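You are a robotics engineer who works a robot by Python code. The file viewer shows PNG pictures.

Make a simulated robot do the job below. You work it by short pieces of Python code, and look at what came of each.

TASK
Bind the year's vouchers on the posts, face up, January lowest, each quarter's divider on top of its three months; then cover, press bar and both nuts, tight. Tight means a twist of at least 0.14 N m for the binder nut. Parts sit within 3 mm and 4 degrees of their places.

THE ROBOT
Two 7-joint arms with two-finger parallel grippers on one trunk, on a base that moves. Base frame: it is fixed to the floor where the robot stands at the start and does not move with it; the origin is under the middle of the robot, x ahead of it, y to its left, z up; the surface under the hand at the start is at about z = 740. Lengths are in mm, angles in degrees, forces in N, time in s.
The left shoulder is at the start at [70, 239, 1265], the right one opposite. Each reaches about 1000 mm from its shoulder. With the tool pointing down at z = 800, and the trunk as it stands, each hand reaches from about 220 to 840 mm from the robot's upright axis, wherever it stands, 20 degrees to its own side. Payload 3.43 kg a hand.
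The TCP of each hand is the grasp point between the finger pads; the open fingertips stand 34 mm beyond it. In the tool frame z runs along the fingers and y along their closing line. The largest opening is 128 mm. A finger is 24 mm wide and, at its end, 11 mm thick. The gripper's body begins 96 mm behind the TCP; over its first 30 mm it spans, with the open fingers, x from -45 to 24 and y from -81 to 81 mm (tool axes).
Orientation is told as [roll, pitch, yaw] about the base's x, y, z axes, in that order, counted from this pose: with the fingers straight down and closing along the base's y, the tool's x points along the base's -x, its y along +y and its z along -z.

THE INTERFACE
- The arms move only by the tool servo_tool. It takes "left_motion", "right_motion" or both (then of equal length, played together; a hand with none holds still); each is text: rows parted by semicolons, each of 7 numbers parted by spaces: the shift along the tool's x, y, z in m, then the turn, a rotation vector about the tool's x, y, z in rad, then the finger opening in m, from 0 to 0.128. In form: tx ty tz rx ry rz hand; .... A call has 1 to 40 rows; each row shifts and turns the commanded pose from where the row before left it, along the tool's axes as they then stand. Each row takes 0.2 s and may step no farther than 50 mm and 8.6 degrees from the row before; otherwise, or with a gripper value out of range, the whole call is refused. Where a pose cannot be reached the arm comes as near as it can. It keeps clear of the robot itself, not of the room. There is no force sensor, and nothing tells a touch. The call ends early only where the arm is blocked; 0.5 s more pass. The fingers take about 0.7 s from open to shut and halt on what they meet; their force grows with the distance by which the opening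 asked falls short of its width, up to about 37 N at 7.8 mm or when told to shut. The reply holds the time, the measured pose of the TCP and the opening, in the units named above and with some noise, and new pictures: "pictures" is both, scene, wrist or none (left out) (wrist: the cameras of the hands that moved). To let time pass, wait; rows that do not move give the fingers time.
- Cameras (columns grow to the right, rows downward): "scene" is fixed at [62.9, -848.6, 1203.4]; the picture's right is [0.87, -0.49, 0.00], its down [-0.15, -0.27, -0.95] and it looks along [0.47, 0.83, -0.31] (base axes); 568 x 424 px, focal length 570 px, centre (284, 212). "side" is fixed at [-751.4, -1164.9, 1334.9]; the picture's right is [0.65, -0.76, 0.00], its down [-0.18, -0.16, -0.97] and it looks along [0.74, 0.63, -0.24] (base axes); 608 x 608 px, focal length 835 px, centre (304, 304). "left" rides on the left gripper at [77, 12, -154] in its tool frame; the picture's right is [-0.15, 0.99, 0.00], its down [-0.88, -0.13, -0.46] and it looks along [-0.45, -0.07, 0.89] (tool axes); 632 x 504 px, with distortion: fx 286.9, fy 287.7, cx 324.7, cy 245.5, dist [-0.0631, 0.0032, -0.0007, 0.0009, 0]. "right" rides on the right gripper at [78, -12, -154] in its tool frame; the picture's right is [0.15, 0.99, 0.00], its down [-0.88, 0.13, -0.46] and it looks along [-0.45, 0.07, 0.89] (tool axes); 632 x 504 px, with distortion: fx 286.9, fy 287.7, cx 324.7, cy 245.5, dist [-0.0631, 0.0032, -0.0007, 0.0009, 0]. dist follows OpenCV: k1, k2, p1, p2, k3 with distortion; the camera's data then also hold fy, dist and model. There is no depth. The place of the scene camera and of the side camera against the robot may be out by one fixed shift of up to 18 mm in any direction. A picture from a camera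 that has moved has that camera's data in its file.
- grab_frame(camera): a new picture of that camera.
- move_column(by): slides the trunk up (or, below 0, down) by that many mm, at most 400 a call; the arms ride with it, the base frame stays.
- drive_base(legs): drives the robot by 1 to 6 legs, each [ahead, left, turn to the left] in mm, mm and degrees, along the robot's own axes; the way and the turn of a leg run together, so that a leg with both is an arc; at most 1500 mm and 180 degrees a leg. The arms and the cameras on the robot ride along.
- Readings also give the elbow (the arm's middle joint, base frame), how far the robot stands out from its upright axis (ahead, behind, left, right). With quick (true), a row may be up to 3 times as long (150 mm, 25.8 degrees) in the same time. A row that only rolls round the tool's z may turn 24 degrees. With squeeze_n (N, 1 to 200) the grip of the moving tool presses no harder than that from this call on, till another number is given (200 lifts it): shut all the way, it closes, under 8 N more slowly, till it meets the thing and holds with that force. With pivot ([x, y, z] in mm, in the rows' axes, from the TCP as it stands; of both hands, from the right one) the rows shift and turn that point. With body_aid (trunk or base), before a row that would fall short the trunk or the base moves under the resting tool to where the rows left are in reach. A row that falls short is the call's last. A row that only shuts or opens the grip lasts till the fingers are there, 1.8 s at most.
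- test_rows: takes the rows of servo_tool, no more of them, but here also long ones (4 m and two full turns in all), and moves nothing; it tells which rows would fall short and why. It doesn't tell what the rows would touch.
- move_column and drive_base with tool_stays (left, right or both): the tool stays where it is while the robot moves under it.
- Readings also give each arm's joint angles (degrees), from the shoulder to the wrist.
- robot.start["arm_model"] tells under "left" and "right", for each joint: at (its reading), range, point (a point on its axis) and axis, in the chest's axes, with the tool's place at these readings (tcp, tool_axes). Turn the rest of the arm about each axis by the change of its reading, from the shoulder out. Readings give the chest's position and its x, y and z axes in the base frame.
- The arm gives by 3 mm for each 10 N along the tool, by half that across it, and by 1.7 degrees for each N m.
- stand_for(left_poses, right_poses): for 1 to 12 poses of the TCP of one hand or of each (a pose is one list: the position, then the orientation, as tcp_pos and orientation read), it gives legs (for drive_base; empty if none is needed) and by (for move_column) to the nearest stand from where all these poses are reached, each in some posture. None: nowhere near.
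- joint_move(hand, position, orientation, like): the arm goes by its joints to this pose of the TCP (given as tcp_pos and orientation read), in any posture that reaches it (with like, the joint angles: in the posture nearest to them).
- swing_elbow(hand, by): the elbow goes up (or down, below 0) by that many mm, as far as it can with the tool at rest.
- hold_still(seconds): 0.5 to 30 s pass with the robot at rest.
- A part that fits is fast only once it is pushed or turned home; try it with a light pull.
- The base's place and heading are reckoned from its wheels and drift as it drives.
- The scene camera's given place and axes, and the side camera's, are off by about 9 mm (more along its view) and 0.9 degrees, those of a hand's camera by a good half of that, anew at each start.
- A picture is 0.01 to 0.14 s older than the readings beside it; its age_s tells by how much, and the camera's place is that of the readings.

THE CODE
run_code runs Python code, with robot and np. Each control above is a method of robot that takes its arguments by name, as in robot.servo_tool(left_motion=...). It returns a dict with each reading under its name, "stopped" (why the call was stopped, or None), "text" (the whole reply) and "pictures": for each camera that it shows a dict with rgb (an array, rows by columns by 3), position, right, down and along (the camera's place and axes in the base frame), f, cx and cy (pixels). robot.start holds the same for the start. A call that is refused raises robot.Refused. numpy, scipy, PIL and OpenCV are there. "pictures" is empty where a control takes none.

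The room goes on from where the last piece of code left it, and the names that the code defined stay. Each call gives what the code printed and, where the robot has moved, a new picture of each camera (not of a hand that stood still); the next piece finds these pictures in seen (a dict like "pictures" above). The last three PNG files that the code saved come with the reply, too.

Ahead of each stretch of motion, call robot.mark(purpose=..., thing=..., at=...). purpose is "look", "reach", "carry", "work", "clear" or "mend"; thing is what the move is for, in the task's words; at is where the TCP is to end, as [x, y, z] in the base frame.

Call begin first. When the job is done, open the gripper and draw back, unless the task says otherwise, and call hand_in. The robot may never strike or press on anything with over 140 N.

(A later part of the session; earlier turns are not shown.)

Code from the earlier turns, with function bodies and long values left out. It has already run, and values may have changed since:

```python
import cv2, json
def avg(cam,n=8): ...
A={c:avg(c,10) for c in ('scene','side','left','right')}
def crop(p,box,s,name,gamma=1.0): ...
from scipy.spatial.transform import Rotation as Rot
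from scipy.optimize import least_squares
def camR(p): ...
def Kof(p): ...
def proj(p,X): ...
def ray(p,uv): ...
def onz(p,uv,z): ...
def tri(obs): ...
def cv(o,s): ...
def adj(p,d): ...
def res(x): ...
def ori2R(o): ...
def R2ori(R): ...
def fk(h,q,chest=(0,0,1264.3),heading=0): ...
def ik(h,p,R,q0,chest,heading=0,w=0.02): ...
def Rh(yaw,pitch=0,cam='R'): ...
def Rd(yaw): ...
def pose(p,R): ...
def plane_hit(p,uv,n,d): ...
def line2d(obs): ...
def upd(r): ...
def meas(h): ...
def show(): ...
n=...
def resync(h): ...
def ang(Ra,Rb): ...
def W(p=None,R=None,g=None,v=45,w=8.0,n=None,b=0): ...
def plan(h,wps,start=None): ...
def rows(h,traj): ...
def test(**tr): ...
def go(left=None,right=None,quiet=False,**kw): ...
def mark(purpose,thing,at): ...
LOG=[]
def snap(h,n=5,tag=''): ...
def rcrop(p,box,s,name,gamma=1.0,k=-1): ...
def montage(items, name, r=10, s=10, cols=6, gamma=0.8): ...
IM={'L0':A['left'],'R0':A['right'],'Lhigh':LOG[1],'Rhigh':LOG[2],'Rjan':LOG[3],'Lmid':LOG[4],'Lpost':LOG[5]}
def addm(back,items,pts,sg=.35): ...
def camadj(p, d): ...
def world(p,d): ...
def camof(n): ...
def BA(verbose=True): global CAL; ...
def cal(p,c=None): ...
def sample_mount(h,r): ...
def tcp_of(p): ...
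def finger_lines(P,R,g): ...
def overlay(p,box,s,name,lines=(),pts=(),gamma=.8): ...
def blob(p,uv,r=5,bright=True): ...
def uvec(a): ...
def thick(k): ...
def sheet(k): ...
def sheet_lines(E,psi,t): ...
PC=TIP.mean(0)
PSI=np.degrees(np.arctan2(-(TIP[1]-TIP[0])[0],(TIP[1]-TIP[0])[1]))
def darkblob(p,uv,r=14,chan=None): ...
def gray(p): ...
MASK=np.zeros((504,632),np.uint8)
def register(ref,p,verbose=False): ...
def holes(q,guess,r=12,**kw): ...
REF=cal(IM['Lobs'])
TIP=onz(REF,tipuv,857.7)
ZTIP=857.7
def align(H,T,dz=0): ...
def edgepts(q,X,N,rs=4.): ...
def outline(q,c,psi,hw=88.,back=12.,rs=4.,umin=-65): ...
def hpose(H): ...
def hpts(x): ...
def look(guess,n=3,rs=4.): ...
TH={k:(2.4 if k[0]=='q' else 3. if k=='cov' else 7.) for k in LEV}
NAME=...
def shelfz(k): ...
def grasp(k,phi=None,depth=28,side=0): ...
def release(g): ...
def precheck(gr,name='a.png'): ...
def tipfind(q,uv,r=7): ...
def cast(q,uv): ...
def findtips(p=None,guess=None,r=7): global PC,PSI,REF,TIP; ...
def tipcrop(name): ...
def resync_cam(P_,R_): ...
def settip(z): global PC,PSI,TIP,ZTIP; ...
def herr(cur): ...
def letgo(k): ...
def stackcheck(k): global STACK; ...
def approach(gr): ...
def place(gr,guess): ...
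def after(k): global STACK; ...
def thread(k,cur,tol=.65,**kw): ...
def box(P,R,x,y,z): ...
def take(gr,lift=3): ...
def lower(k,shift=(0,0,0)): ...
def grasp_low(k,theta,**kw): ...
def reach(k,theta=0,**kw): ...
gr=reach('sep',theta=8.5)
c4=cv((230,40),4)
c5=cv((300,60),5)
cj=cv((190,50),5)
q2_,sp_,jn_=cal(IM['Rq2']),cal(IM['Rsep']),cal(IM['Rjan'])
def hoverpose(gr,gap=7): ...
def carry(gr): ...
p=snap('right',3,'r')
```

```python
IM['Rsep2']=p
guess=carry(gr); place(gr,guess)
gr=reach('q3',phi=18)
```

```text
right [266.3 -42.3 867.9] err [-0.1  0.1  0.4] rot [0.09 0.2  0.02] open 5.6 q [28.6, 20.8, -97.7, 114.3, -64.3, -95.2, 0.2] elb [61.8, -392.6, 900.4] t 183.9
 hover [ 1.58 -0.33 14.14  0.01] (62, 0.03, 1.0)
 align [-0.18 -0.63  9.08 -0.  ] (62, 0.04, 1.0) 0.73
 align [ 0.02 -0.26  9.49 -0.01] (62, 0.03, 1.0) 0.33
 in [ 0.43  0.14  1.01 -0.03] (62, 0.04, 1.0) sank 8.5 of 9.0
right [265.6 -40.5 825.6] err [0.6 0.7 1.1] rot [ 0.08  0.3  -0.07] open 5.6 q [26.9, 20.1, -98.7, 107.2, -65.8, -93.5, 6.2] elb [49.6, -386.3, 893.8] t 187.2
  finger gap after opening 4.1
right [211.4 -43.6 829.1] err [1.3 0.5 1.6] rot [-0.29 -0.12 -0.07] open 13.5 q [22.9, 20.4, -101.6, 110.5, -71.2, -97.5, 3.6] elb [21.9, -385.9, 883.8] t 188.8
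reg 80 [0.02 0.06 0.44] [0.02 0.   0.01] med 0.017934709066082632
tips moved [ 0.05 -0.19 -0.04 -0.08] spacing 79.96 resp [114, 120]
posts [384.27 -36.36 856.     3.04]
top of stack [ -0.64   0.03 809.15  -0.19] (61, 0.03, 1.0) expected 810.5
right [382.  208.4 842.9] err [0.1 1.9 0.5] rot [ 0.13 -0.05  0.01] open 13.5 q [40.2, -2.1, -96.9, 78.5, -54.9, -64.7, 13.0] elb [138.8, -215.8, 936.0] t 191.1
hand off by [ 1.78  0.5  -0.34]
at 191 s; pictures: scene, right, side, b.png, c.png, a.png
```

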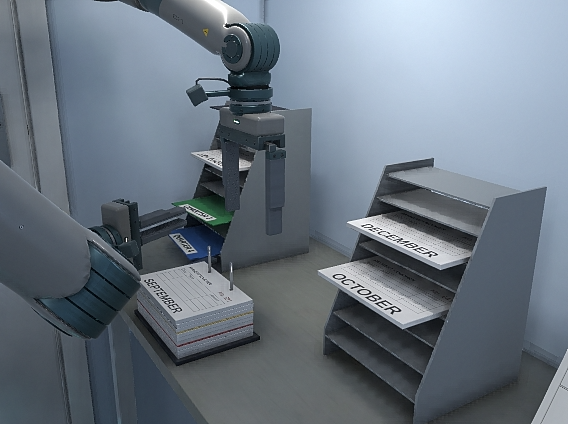

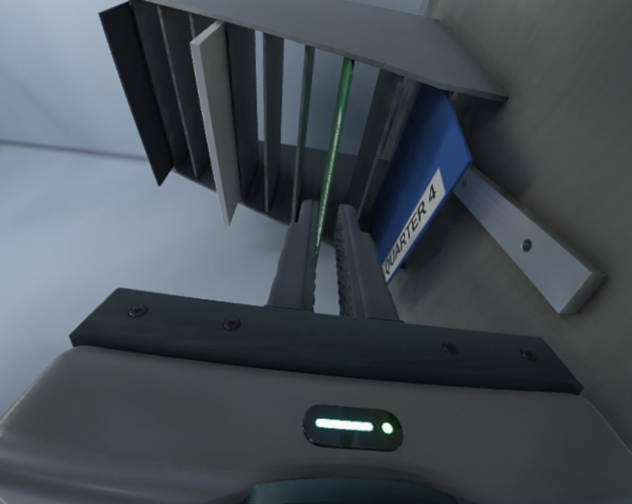

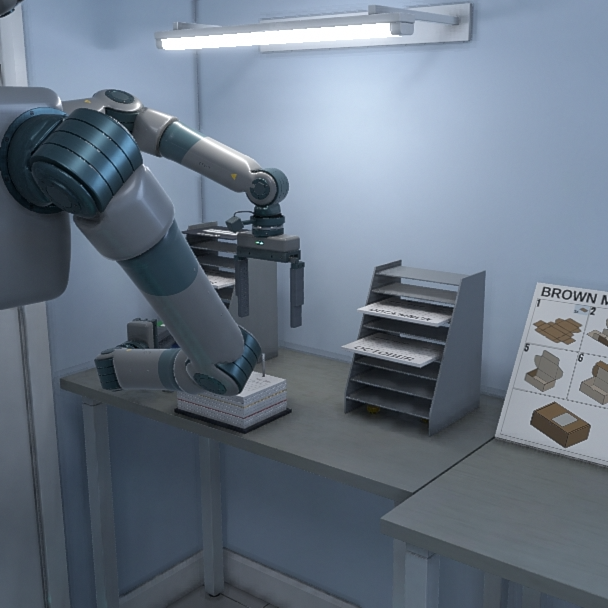

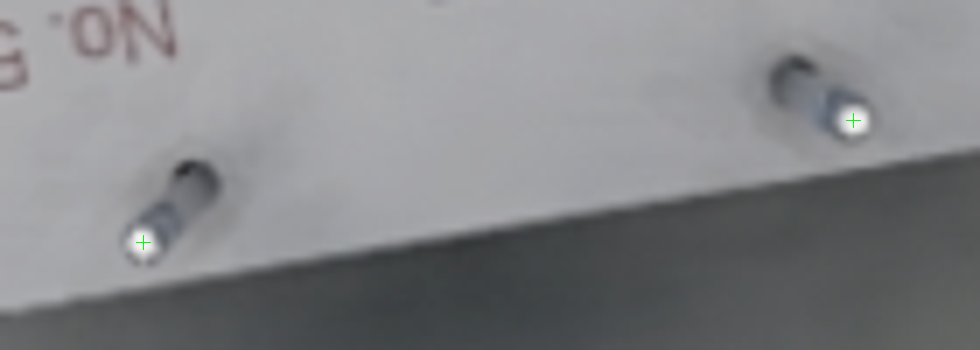

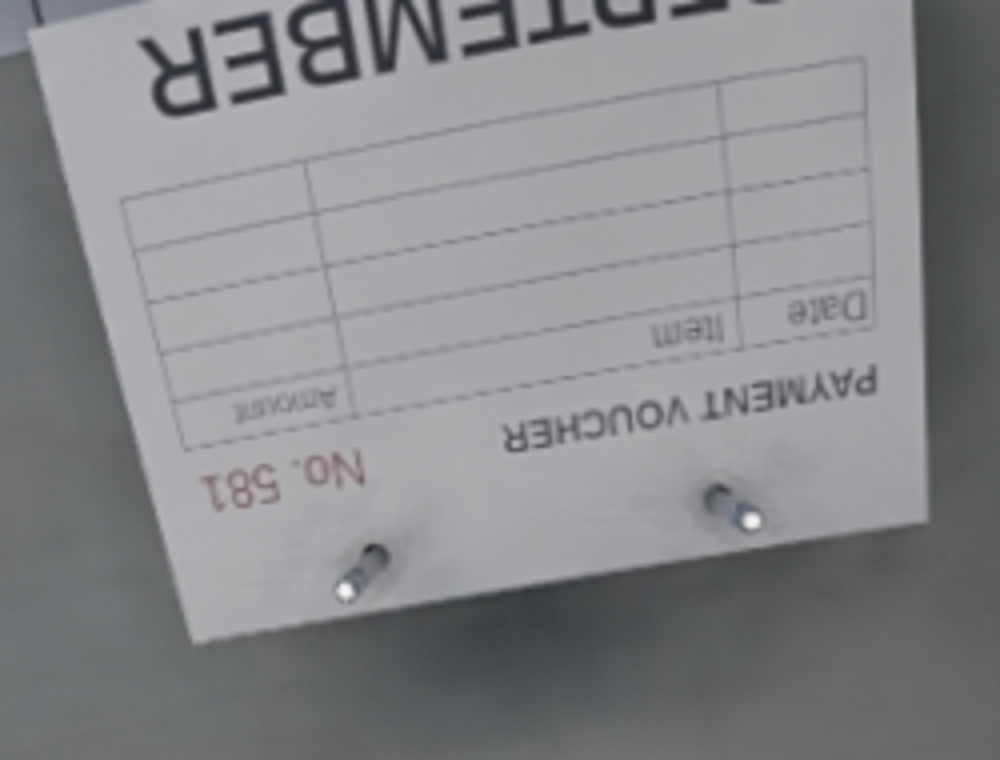

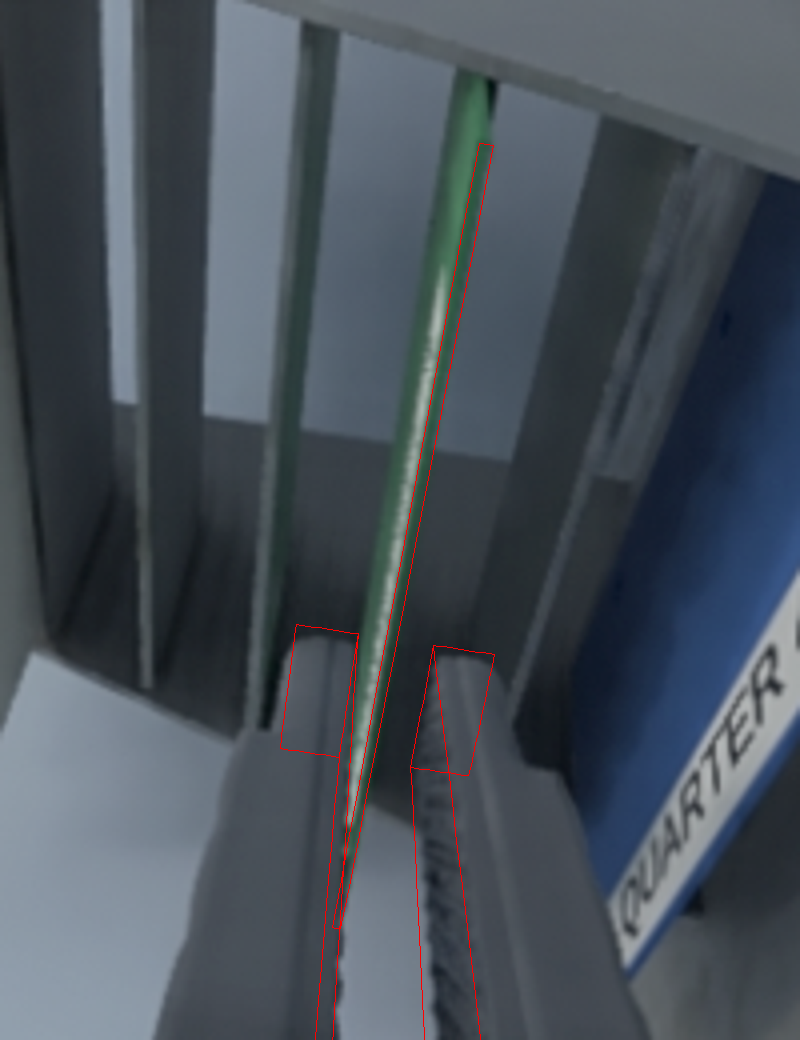

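```python
IM['Rq3']=LOG[-1]
for k in('oct','nov','dec'): TH[k]=6.7
STACK=809.4
take(gr); guess=carry(gr); place(gr,guess)
gr=reach('oct')
```

```text
right [428.7 213.2 842.4] err [-0.8  0.7  0. ] rot [ 0.09 -0.18  0.01] open 0.8 q [43.2, -4.1, -96.1, 70.9, -54.2, -60.1, 17.4] elb [157.8, -205.2, 953.1] t 192.6
held thickness about 2.4
right [267.9 -53.1 866.2] err [-0.8 -0.1  1.2] rot [0.19 0.07 0.06] open 0.8 q [34.9, 31.7, -103.8, 118.6, -64.9, -77.9, 9.1] elb [79.4, -465.3, 948.5] t 195.5
 hover [-0.49 -1.42 10.13  0.63] (62, 0.05, 1.0)
 align [ 0.12 -0.32  4.81  0.06] (62, 0.04, 1.0) 0.37
 in [ 0.67 -0.2  -4.89  0.01] (62, 0.05, 1.0) sank 9.7 of 9.2
right [269.  -50.2 826.6] err [ 0.1 -0.1  0.6] rot [ 0.22 -0.02 -0.01] open 0.8 q [33.0, 29.8, -104.4, 111.7, -67.4, -77.5, 13.8] elb [73.9, -450.8, 935.5] t 198.2
  finger gap after opening 1.7
right [213.9 -54.4 829.2] err [-0.1 -1.4  0.2] rot [ 0.25  0.2  -0.01] open 9.4 q [28.7, 30.4, -106.8, 115.7, -71.9, -81.5, 10.6] elb [45.3, -456.7, 921.9] t 199.8
reg 64 [-0.21  0.18  0.09] [ 0.    0.01 -0.  ] med 0.016684393774802686
tips moved [ 0.16 -0.04  0.21  0.13] spacing 80.13 resp [140, 137]
posts [384.46 -36.32 856.     2.99]
top of stack [ -1.08  -0.66 811.37   0.04] (60, 0.07, 0.9) expected 811.5
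right [ 405.7 -304.5  879. ] err [ 0.4 -2.6  1.3] rot [0.3  0.11 0.02] open 17.5 q [42.1, 51.8, -95.8, 112.0, -55.6, -74.0, 26.6] elb [59.8, -581.1, 1047.7] t 202.7
hand off by [ 0.66 -1.97 -0.3 ]
at 203 s; pictures: scene, right, side, b.png, c.png, a.png
```

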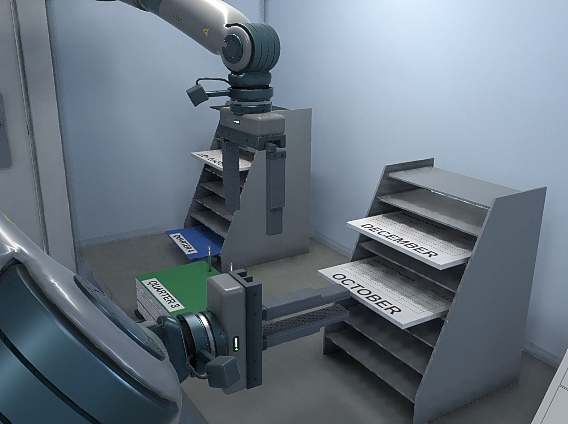

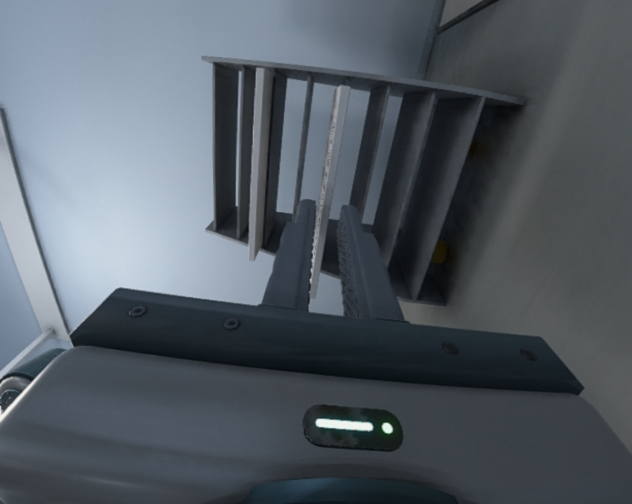

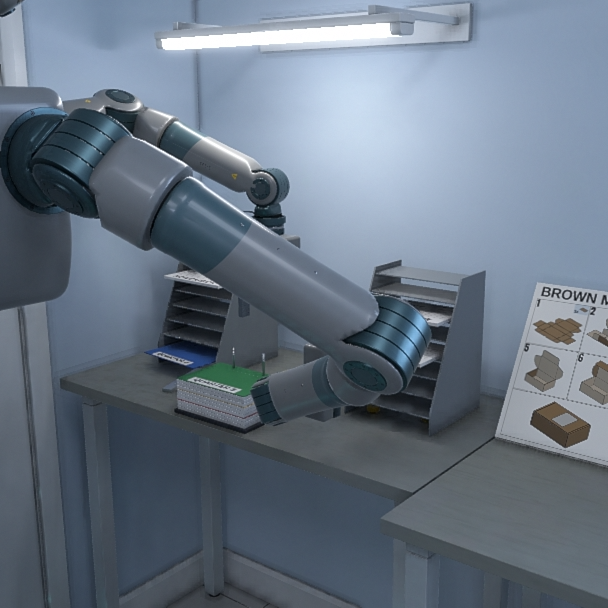

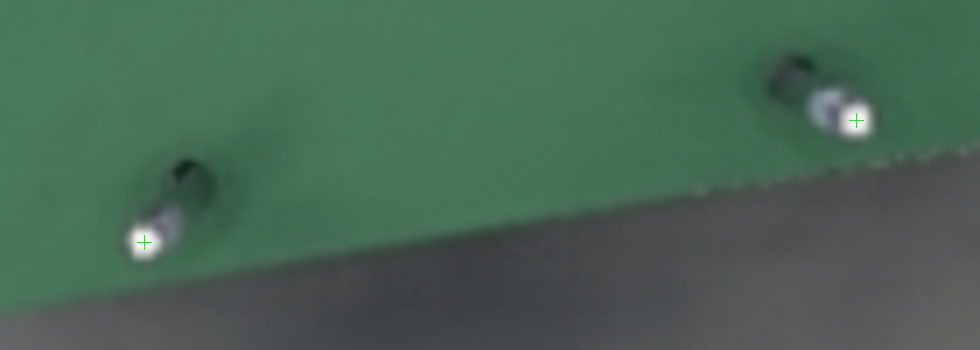

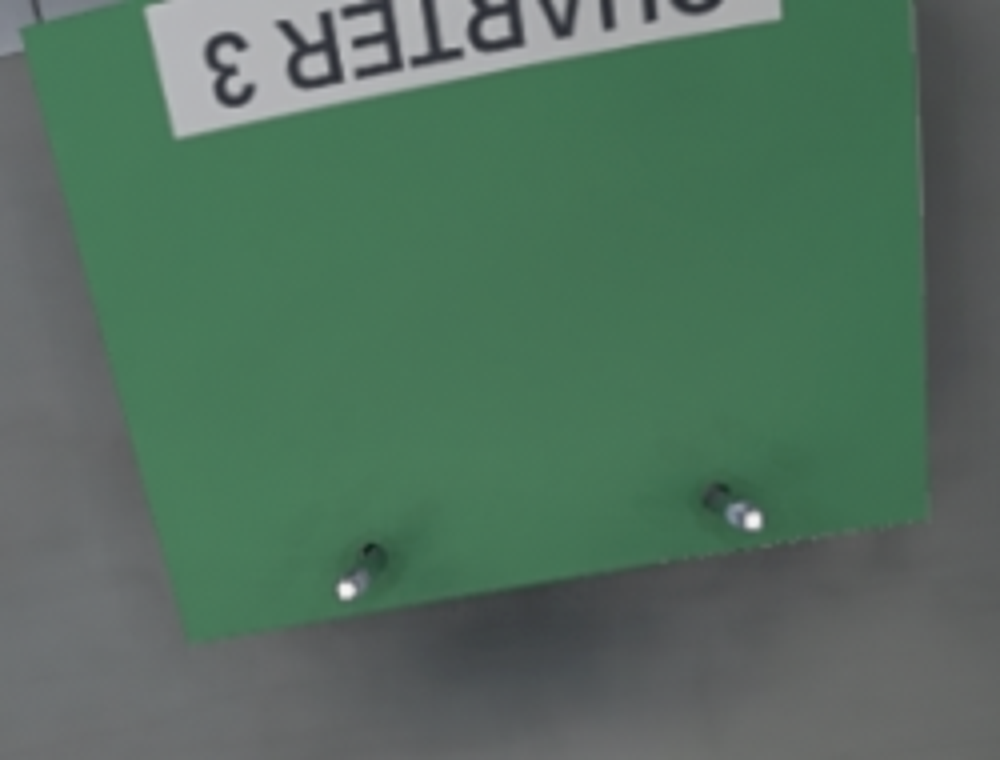

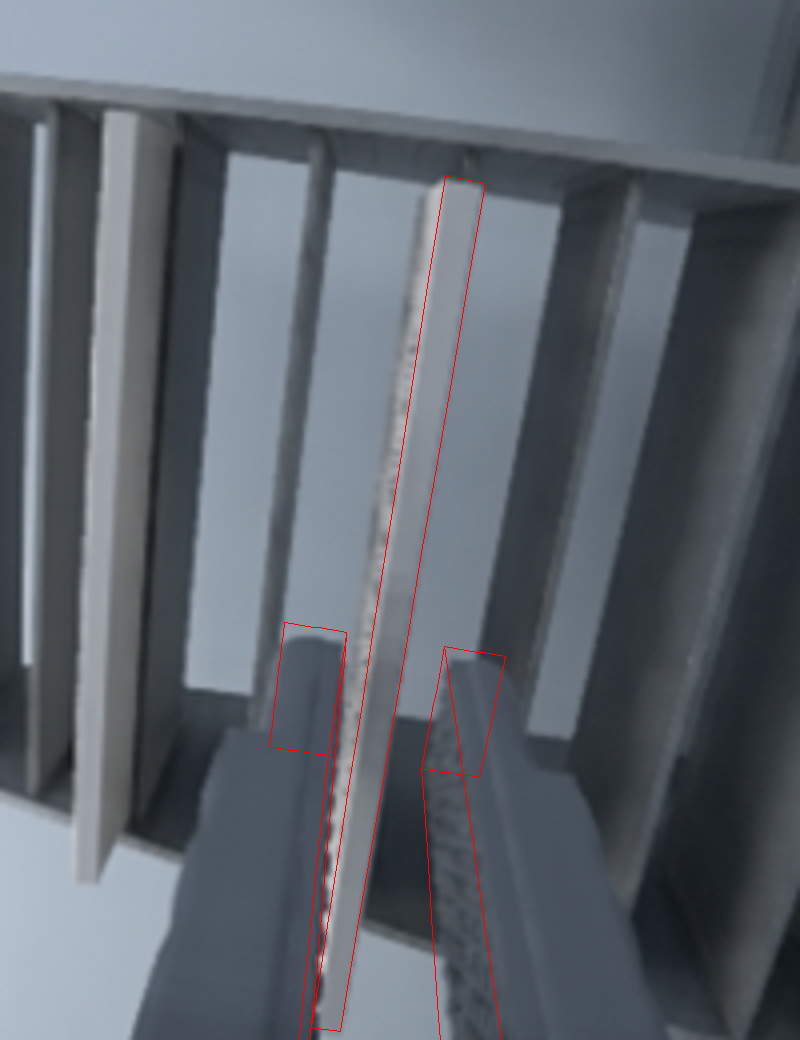

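```python
take(gr); guess=carry(gr); place(gr,guess)
gr=reach('nov')
```

```text
right [ 454.  -301.7  880.3] err [ 0.7 -0.7  2.6] rot [ 0.1  -0.1   0.02] open 5.6 q [45.5, 49.0, -94.8, 106.3, -52.6, -70.3, 27.6] elb [83.7, -569.7, 1045.5] t 204.5
held thickness about 7.2
right [266.1 -38.3 869.4] err [-0.5  4.2  2. ] rot [-0.09 -0.11  0.21] open 5.6 q [30.3, 20.4, -100.1, 114.2, -63.8, -97.0, 0.9] elb [71.9, -386.7, 906.3] t 208.1
 hover [ 0.84  0.87 14.65  0.27] (62, 0.02, 1.0)
 align [ 0.85 -1.19  8.86 -0.12] (62, 0.03, 1.0) 1.56
 align [ 0.07 -0.78  8.36 -0.29] (62, 0.03, 1.0) 0.88
 align [0.   0.44 9.26 0.31] (62, 0.04, 1.0) 0.56
 in [-0.11  0.05  0.38  0.24] (62, 0.03, 1.0) sank 8.9 of 9.1
right [264.6 -40.3 831.6] err [-0.3  1.7 -0.4] rot [-0.38 -0.32 -0.03] open 5.6 q [28.8, 19.9, -101.0, 108.0, -65.1, -95.5, 5.9] elb [63.5, -380.5, 897.4] t 212.1
  finger gap after opening 2.3
right [210.  -42.8 836. ] err [0.1 2.1 1. ] rot [-0.39 -0.12 -0.03] open 13.3 q [22.2, 20.7, -100.6, 111.9, -71.9, -96.8, 1.9] elb [16.6, -386.7, 881.4] t 213.7
reg 29 [ 0.2  -0.51 -0.36] [-0.03 -0.01  0.01] med 0.029476607261145205
tips moved [-0.25  0.13 -0.26 -0.06] spacing 79.94 resp [112, 115]
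posts [384.2  -36.28 856.     3.01]
top of stack [ -0.65  -0.23 817.59   0.09] (60, 0.03, 1.0) expected 818.1
right [422.8 218.3 943.5] err [-0.2  1.6 -0.3] rot [-0.01 -0.22 -0.01] open 17.3 q [46.4, -2.7, -89.9, 86.5, -44.3, -65.6, 0.4] elb [174.8, -215.8, 970.0] t 216.4
hand off by [-0.73  0.66 -0.21]
at 216 s; pictures: scene, right, side, b.png, c.png, a.png
```

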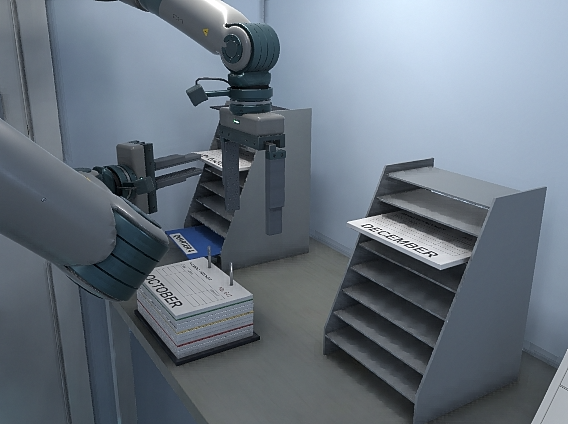

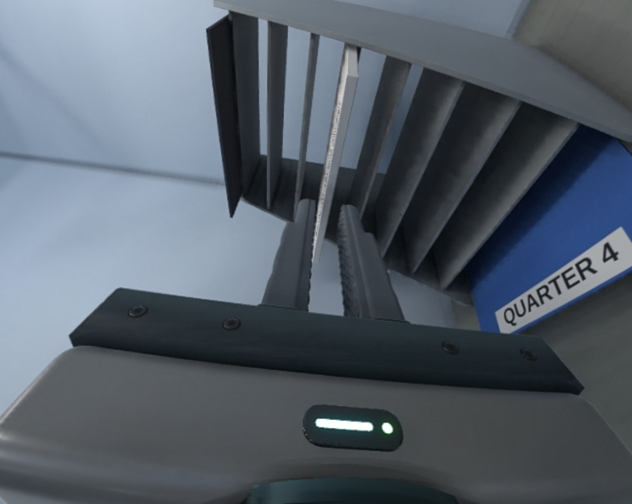

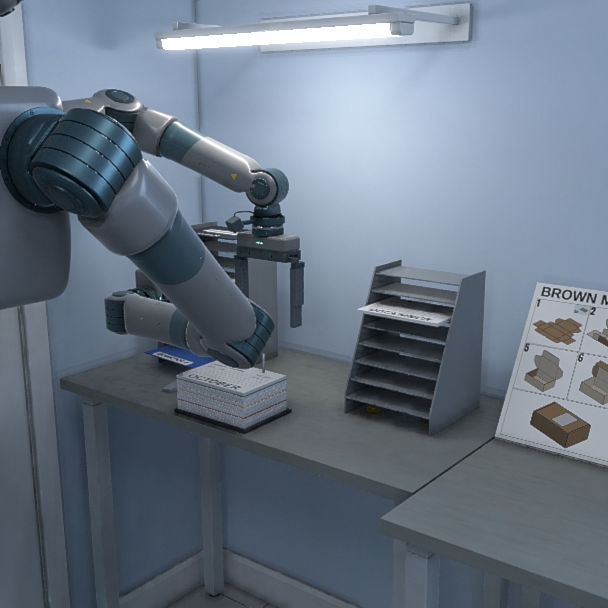

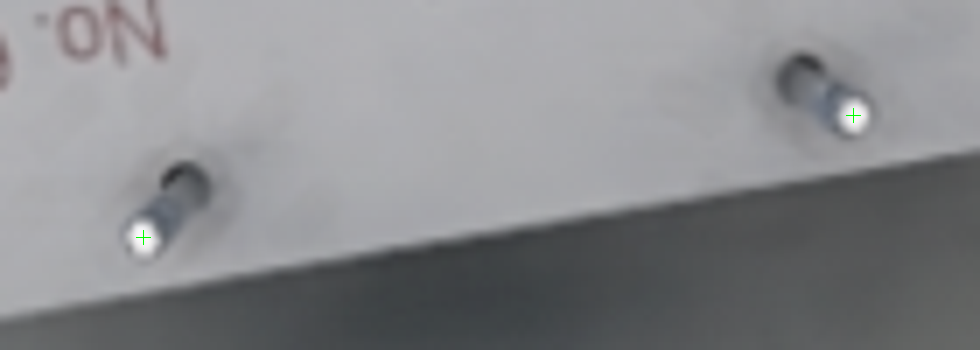

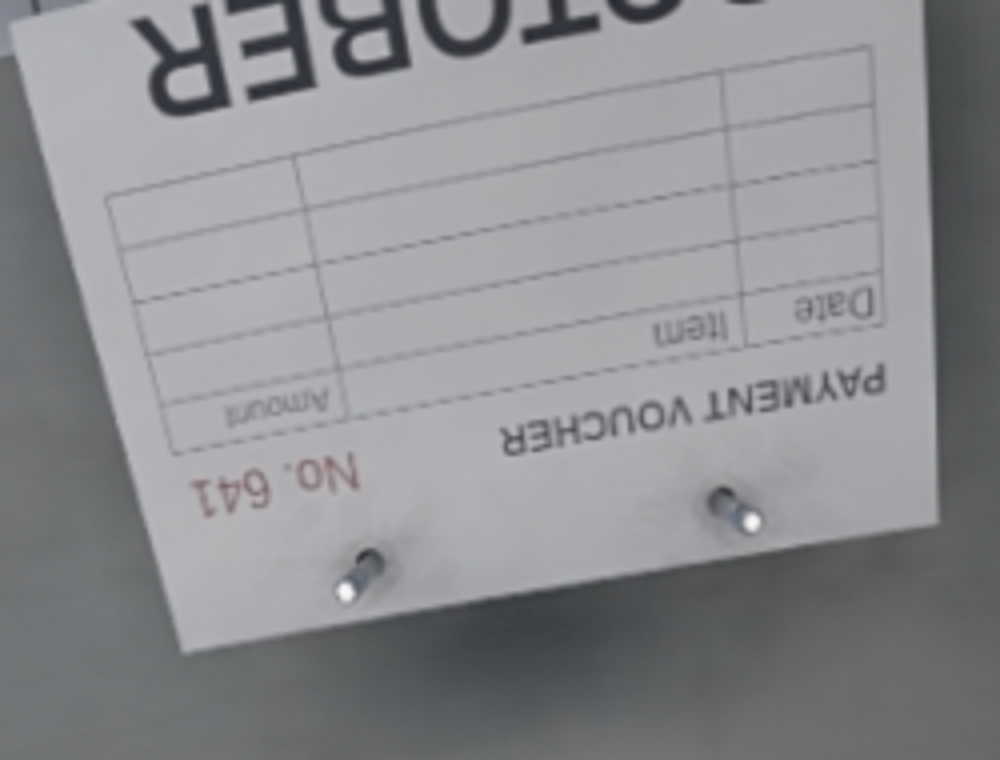

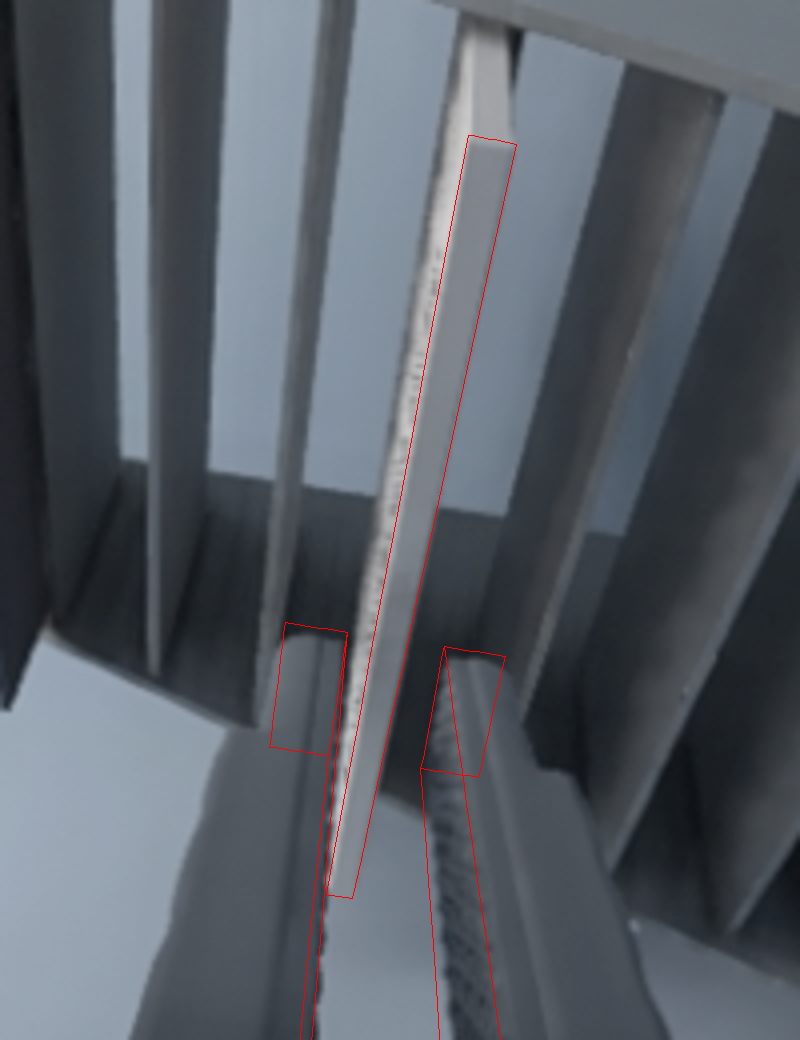

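```python
def register(ref,p,verbose=False,draw=None):
    a,b=gray(ref),gray(p); f=cv2.goodFeaturesToTrack(cv2.GaussianBlur(a,(0,0),.8),300,0.004,6,mask=MASK,blockSize=5)
    g,ok,err=cv2.calcOpticalFlowPyrLK(a,b,f,None,winSize=(13,13),maxLevel=1,criteria=(3,40,.001))
    f=f.reshape(-1,2); g=g.reshape(-1,2); ok=(ok.ravel()>0)&(err.ravel()<7)&(np.linalg.norm(g-f,axis=1)<5)
    f=f[ok]+.5; g=g[ok]+.5; X=cast(ref,f)
    s=least_squares(lambda d:np.r_[((proj(camadj(ref,d),X)-g)/.15).ravel(),d[:3]/1.,d[3:]/.003],np.zeros(6),loss='cauchy',x_scale=[1,1,1,.003,.003,.003])
    q=camadj(ref,s.x); q['rgb']=p['rgb']
    if verbose: print('reg',len(f),s.x[:3],np.degrees(s.x[3:]),'med',round(np.median(abs(s.fun[:-6]))*.15,3))
    if draw: overlay(q,(0,0,632,400),2,draw,[],list(X))
    return q
MASK[:200,150:480]=0
pl=snap('left',5,'tips'); q=register(REF,pl,True,'a.png'); print(onz(q,[tipfind(q,x,4)[0] for x in proj(q,TIP)],ZTIP)-TIP)
```

```text
reg 134 [ 0.74 -0.03 -0.24] [ 0.01 -0.05 -0.  ] med 0.064
[[ 0.07  0.09  0.  ]
 [ 0.07 -0.09  0.  ]]
at 216 s; pictures: a.png
```

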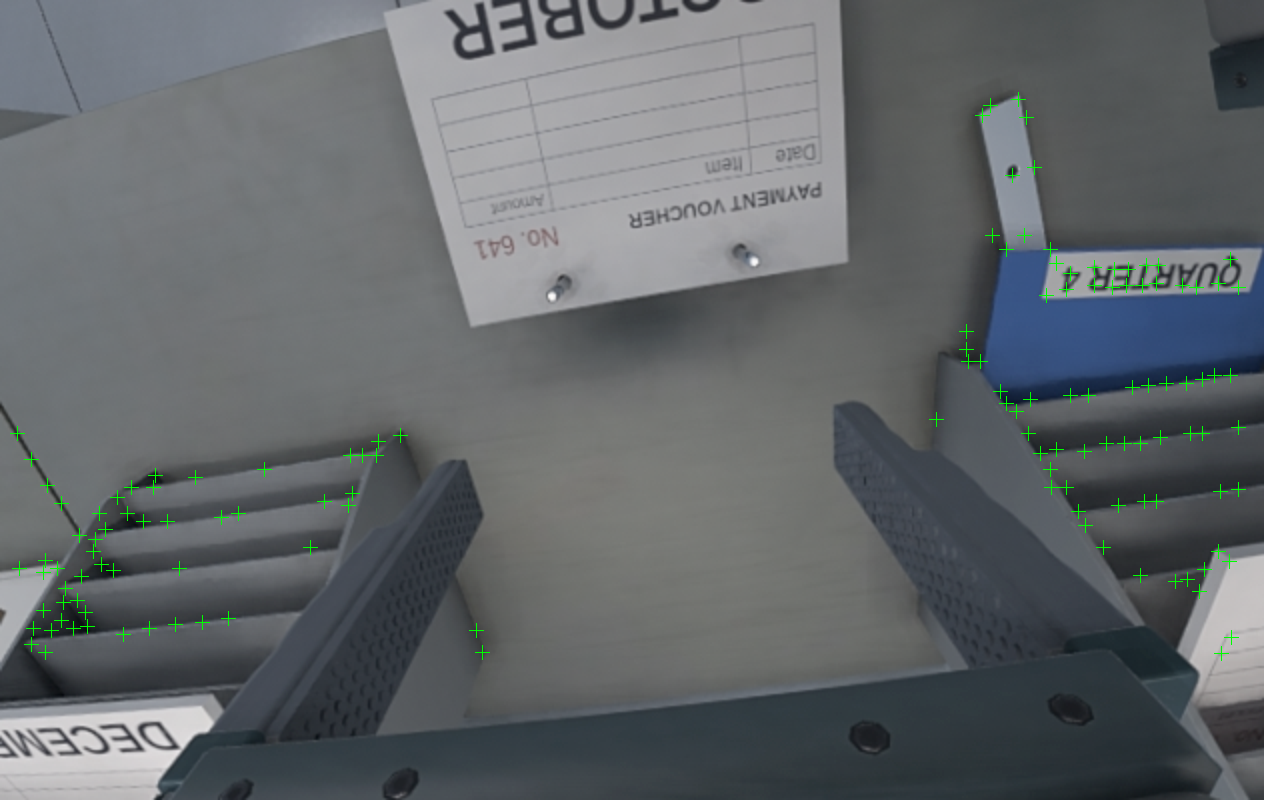

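```python
take(gr); guess=carry(gr); place(gr,guess)
gr=reach('dec')
```

```text
right [471.6 219.5 945.2] err [0.6 1.2 1.4] rot [-0.01 -0.22 -0.01] open 5.7 q [48.6, -3.7, -87.6, 79.2, -43.7, -59.5, 3.4] elb [187.9, -208.4, 987.2] t 217.9
held thickness about 7.3
right [269.1 -54.8 866.1] err [-0.4  0.3 -1.2] rot [-0.05 -0.13  0.09] open 5.4 q [35.4, 34.1, -103.2, 118.9, -65.9, -72.2, 10.7] elb [78.6, -481.2, 955.9] t 221.1
 hover [ 1.17 -2.44 12.53 -0.17] (62, 0.04, 1.0)
 align [ 0.08 -0.45  9.62 -0.23] (62, 0.03, 1.0) 0.49
 in [ 0.69  0.2  -0.18 -0.21] (62, 0.03, 1.0) sank 9.8 of 9.4
right [268.8 -51.4 838.5] err [ 0.5  1.3 -1.2] rot [ 0.09 -0.18  0.02] open 5.4 q [33.6, 32.9, -103.2, 114.1, -68.5, -71.2, 14.1] elb [70.2, -470.5, 947.8] t 223.6
  finger gap after opening 2.8
right [214.3 -55.3 841.4] err [ 0.9  0.2 -1.3] rot [0.   0.   0.02] open 13.7 q [29.8, 33.4, -106.3, 118.2, -72.6, -75.7, 10.9] elb [45.8, -474.1, 935.3] t 225.2
reg 103 [-0.11  0.11  0.28] [-0.01 -0.    0.  ] med 0.079
tips moved [-0.02  0.2  -0.03  0.05] spacing 79.79 resp [128, 120]
posts [384.18 -36.15 856.     3.03]
top of stack [ -0.78   0.29 823.84   0.05] (60, 0.03, 1.0) expected 824.6
right [ 452.4 -304.4  942.3] err [ 1.8  3.  -1.5] rot [ 0.3  -0.09  0.06] open 17.6 q [47.8, 53.9, -91.1, 115.0, -47.9, -67.8, 21.7] elb [75.9, -592.7, 1079.4] t 228.4
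hand off by [ 1.19  1.01 -1.18]
at 228 s; pictures: scene, right, side, b.png, c.png, a.png
```

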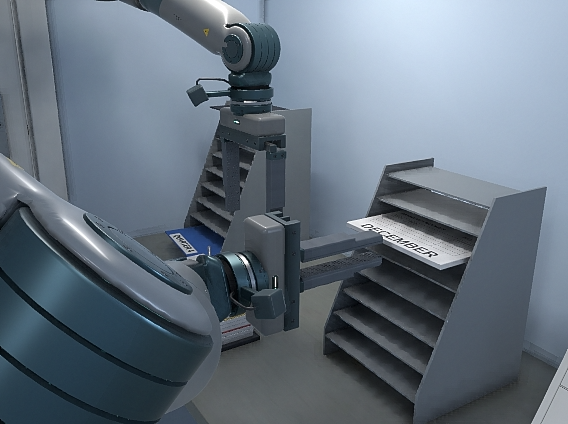

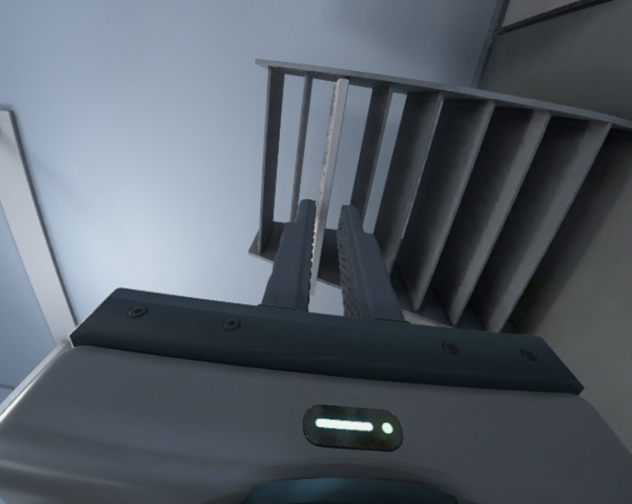

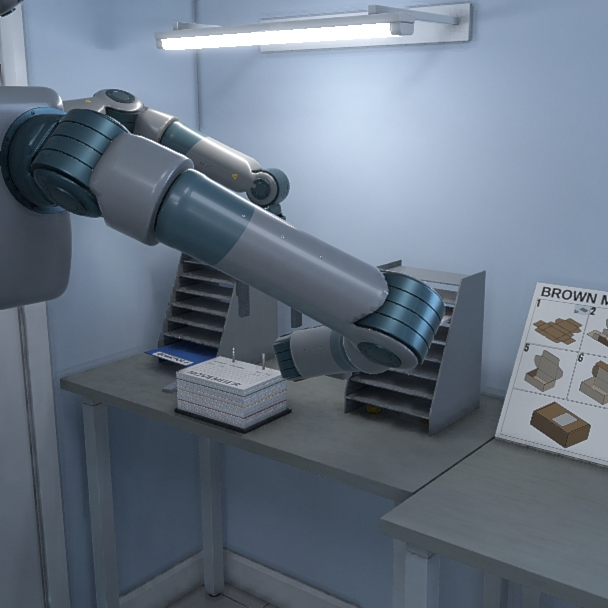

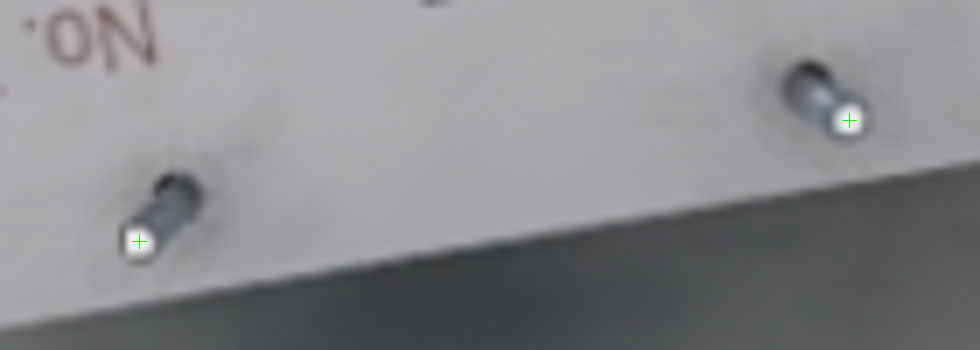

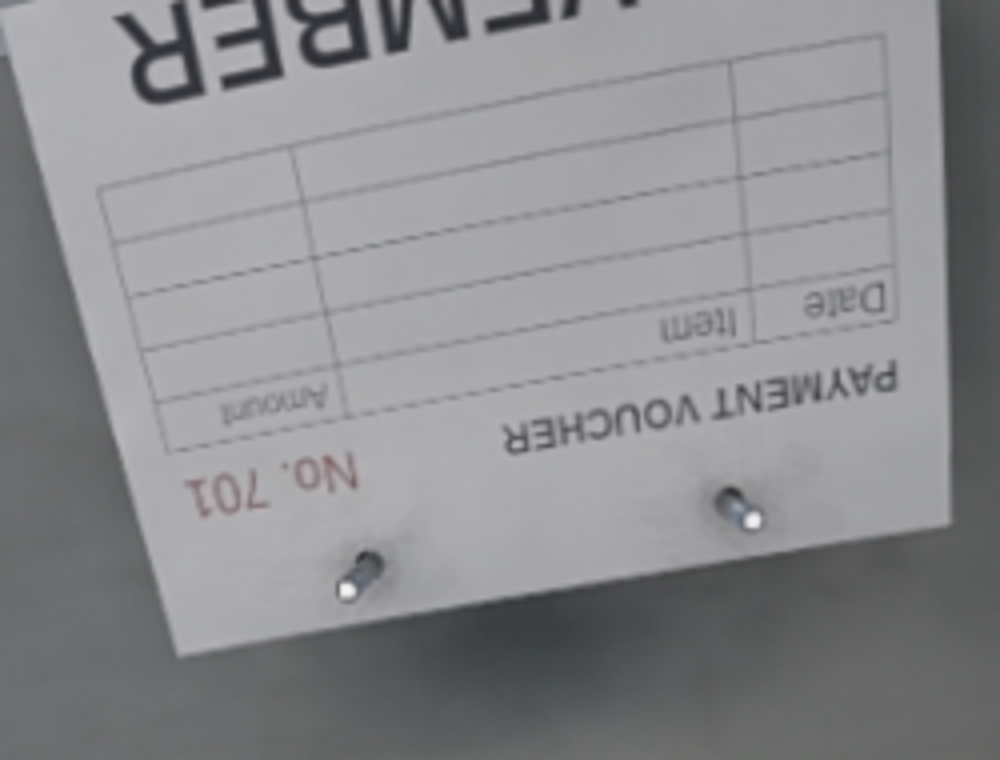

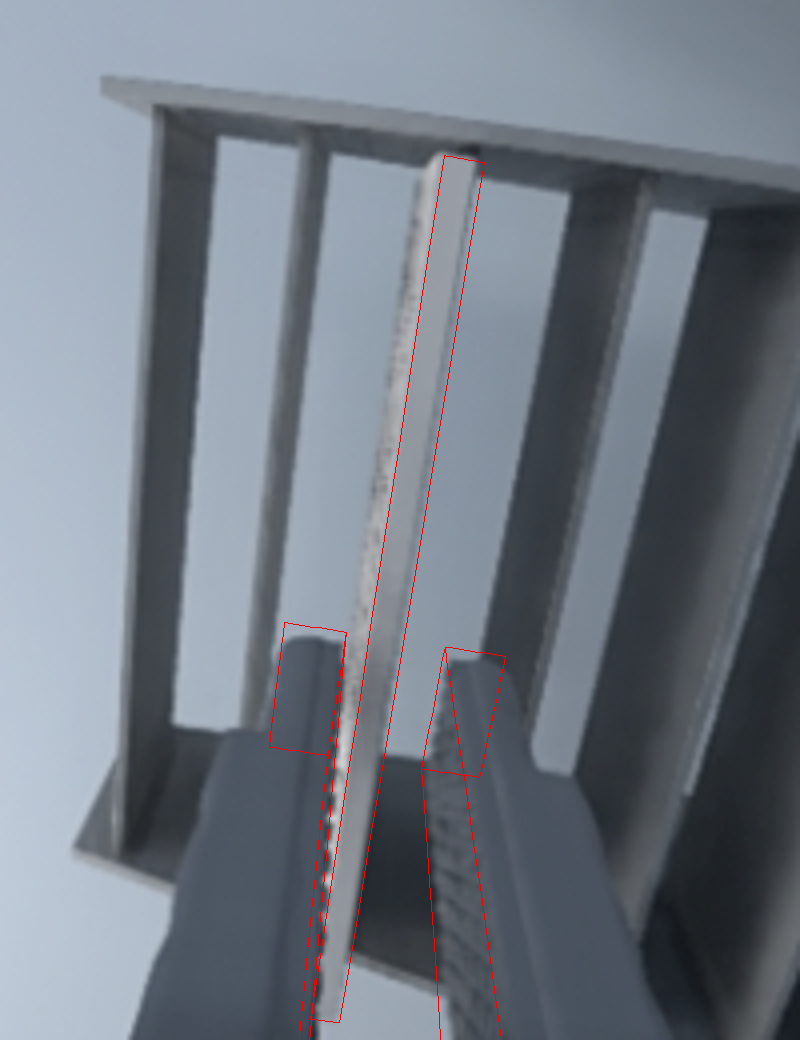

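```python
take(gr); guess=carry(gr); place(gr,guess)
g_=grasp_low('q4',10,phi=18,side=15); t=plan('right',approach(g_))
for p,R,g in t: print(p.round(),round(min((p+R@np.array([x,62,z]))[2] for x in(-24,24) for z in(-96,-145)),1),(p+R@np.array([24,62,-96]))[:2].round(),(p+R@np.array([12,37,34])).round())
```

```text
right [ 497.3 -304.8  944.4] err [-1.3  0.6  0.6] rot [-0.09 -0.3   0.06] open 5.7 q [50.0, 51.1, -89.0, 108.4, -45.8, -63.0, 22.2] elb [96.4, -581.6, 1076.1] t 230.2
held thickness about 7.3
right [266.2 -43.1 865.5] err [-0.1 -0.7 -1.9] rot [-0.1  -0.01 -0.13] open 5.7 q [27.8, 21.1, -97.1, 114.0, -65.1, -94.3, 0.2] elb [54.0, -387.5, 899.7] t 234.1
 hover [ 1.7  -2.47 12.09  0.02] (62, 0.03, 1.0)
 align [-0.05 -0.02  9.21  0.03] (62, 0.03, 1.0) 0.13
 in [-0.32 -0.61  0.24  0.07] (62, 0.03, 1.0) sank 9.0 of 9.0
right [264.  -41.1 845.6] err [-0.7 -1.3 -1.8] rot [-0.38 -0.32 -0.1 ] open 5.7 q [27.1, 20.4, -98.1, 110.2, -66.1, -93.9, 3.0] elb [52.6, -386.7, 895.4] t 236.5
  finger gap after opening 3.5
right [209.4 -42.4 849.5] err [-0.4  0.4 -0.9] rot [-0.19 -0.11  0.1 ] open 13.5 q [23.2, 20.7, -101.1, 114.0, -71.3, -97.9, 0.2] elb [24.6, -389.2, 882.3] t 238.1
reg 119 [ 0.33  0.18 -0.09] [ 0.04 -0.02 -0.01] med 0.058
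tips moved [ 0.01 -0.11  0.06  0.04] spacing 79.93 resp [120, 123]
posts [384.21 -36.19 856.     2.98]
top of stack [ -0.76  -0.5  830.31   0.11] (60, 0.03, 1.0) expected 830.9
body low 752.2 opening 53.9 [399.91 238.63 798.68]
[212.   1. 843.] 781.5 [118. -28.] [247.  -9. 806.]
[215.  45. 836.] 774.5 [120.  16.] [250.  35. 799.]
[221.  87. 829.] 767.4 [126.  58.] [256.  77. 792.]
[237. 123. 822.] 763.7 [141.  89.] [270. 114. 783.]
[255. 156. 814.] 759.9 [159. 118.] [288. 150. 774.]
[274. 190. 806.] 756.1 [178. 147.] [305. 186. 765.]
[295. 219. 800.] 753.7 [199. 171.] [324. 217. 758.]
[321. 233. 799.] 752.2 [225. 185.] [349. 230. 756.]
[348. 241. 799.] 752.2 [252. 193.] [377. 239. 756.]
[348. 241. 799.] 752.2 [252. 193.] [377. 239. 756.]
at 238 s; pictures: scene, right, side, b.png, c.png
```

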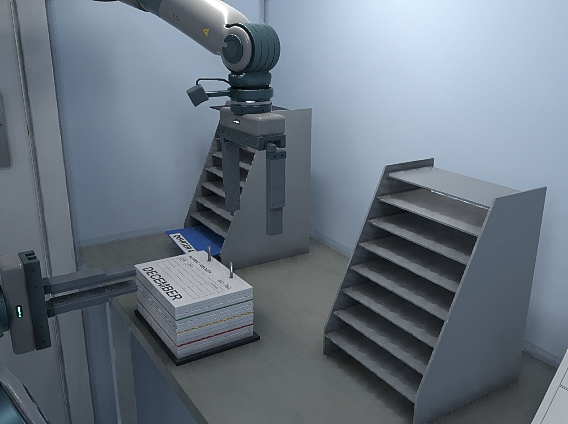

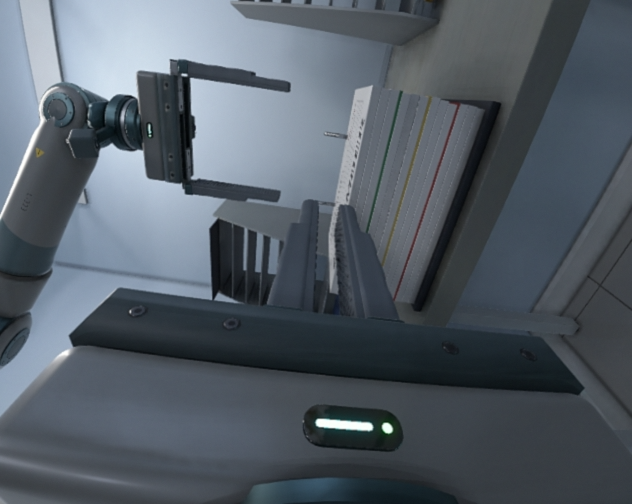

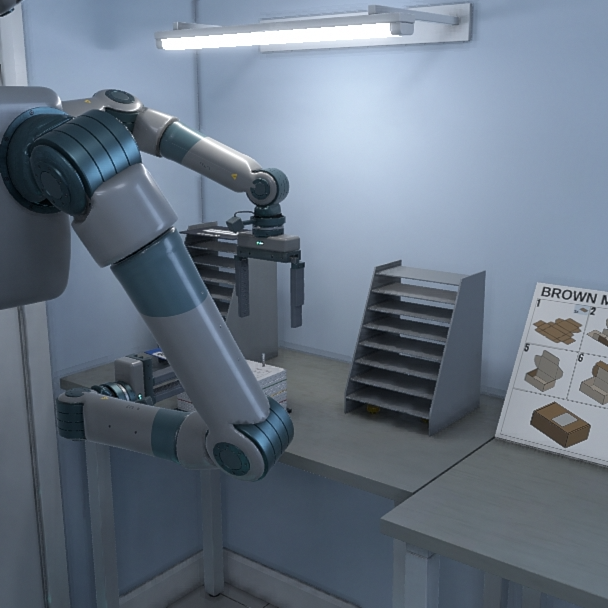

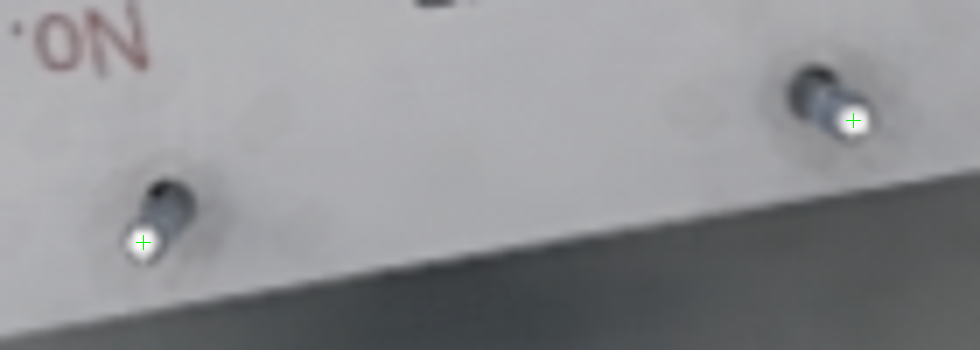

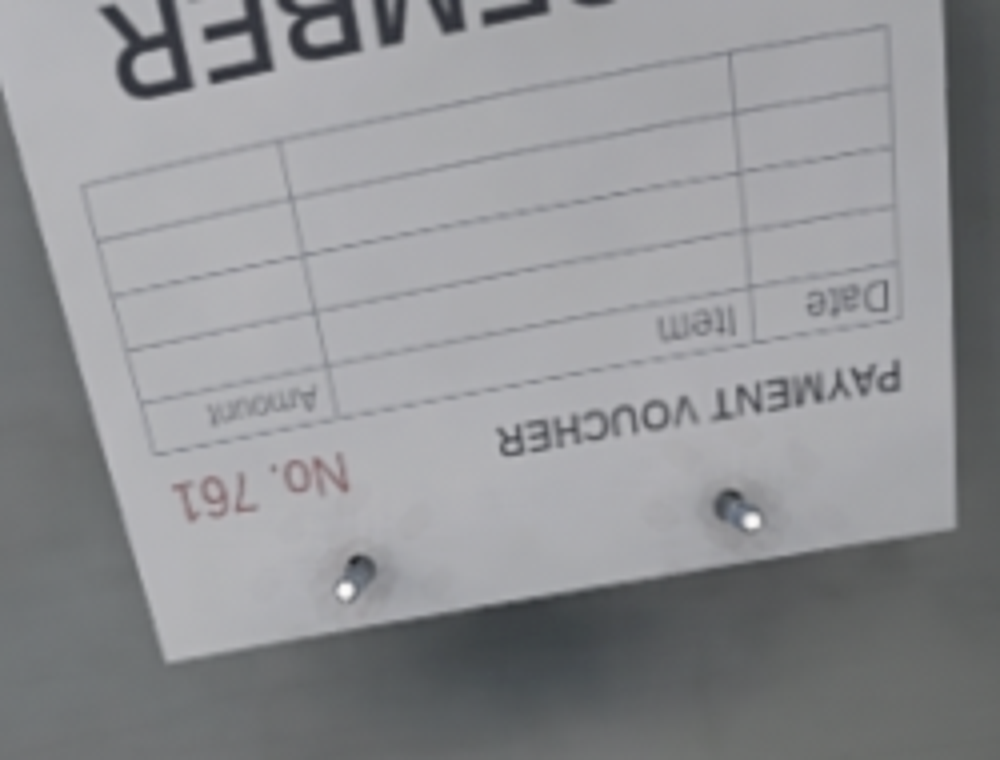

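```python
gr=reach('q4',theta=10,phi=18,side=15); IM['Rq4']=LOG[-1]
```

```text
body low 752.2 opening 53.9 [399.91 238.63 798.68]
right [346.5 240.4 795.9] err [-1.5 -0.8 -2.8] rot [-0.36 -0.12  0.28] open 53.5 q [33.1, -11.5, -93.9, 69.7, -49.1, -71.6, 9.7] elb [91.9, -150.8, 920.2] t 241.2
hand off by [-1.86 -0.6  -3.3 ]
at 241 s; pictures: scene, right, side, a.png
```

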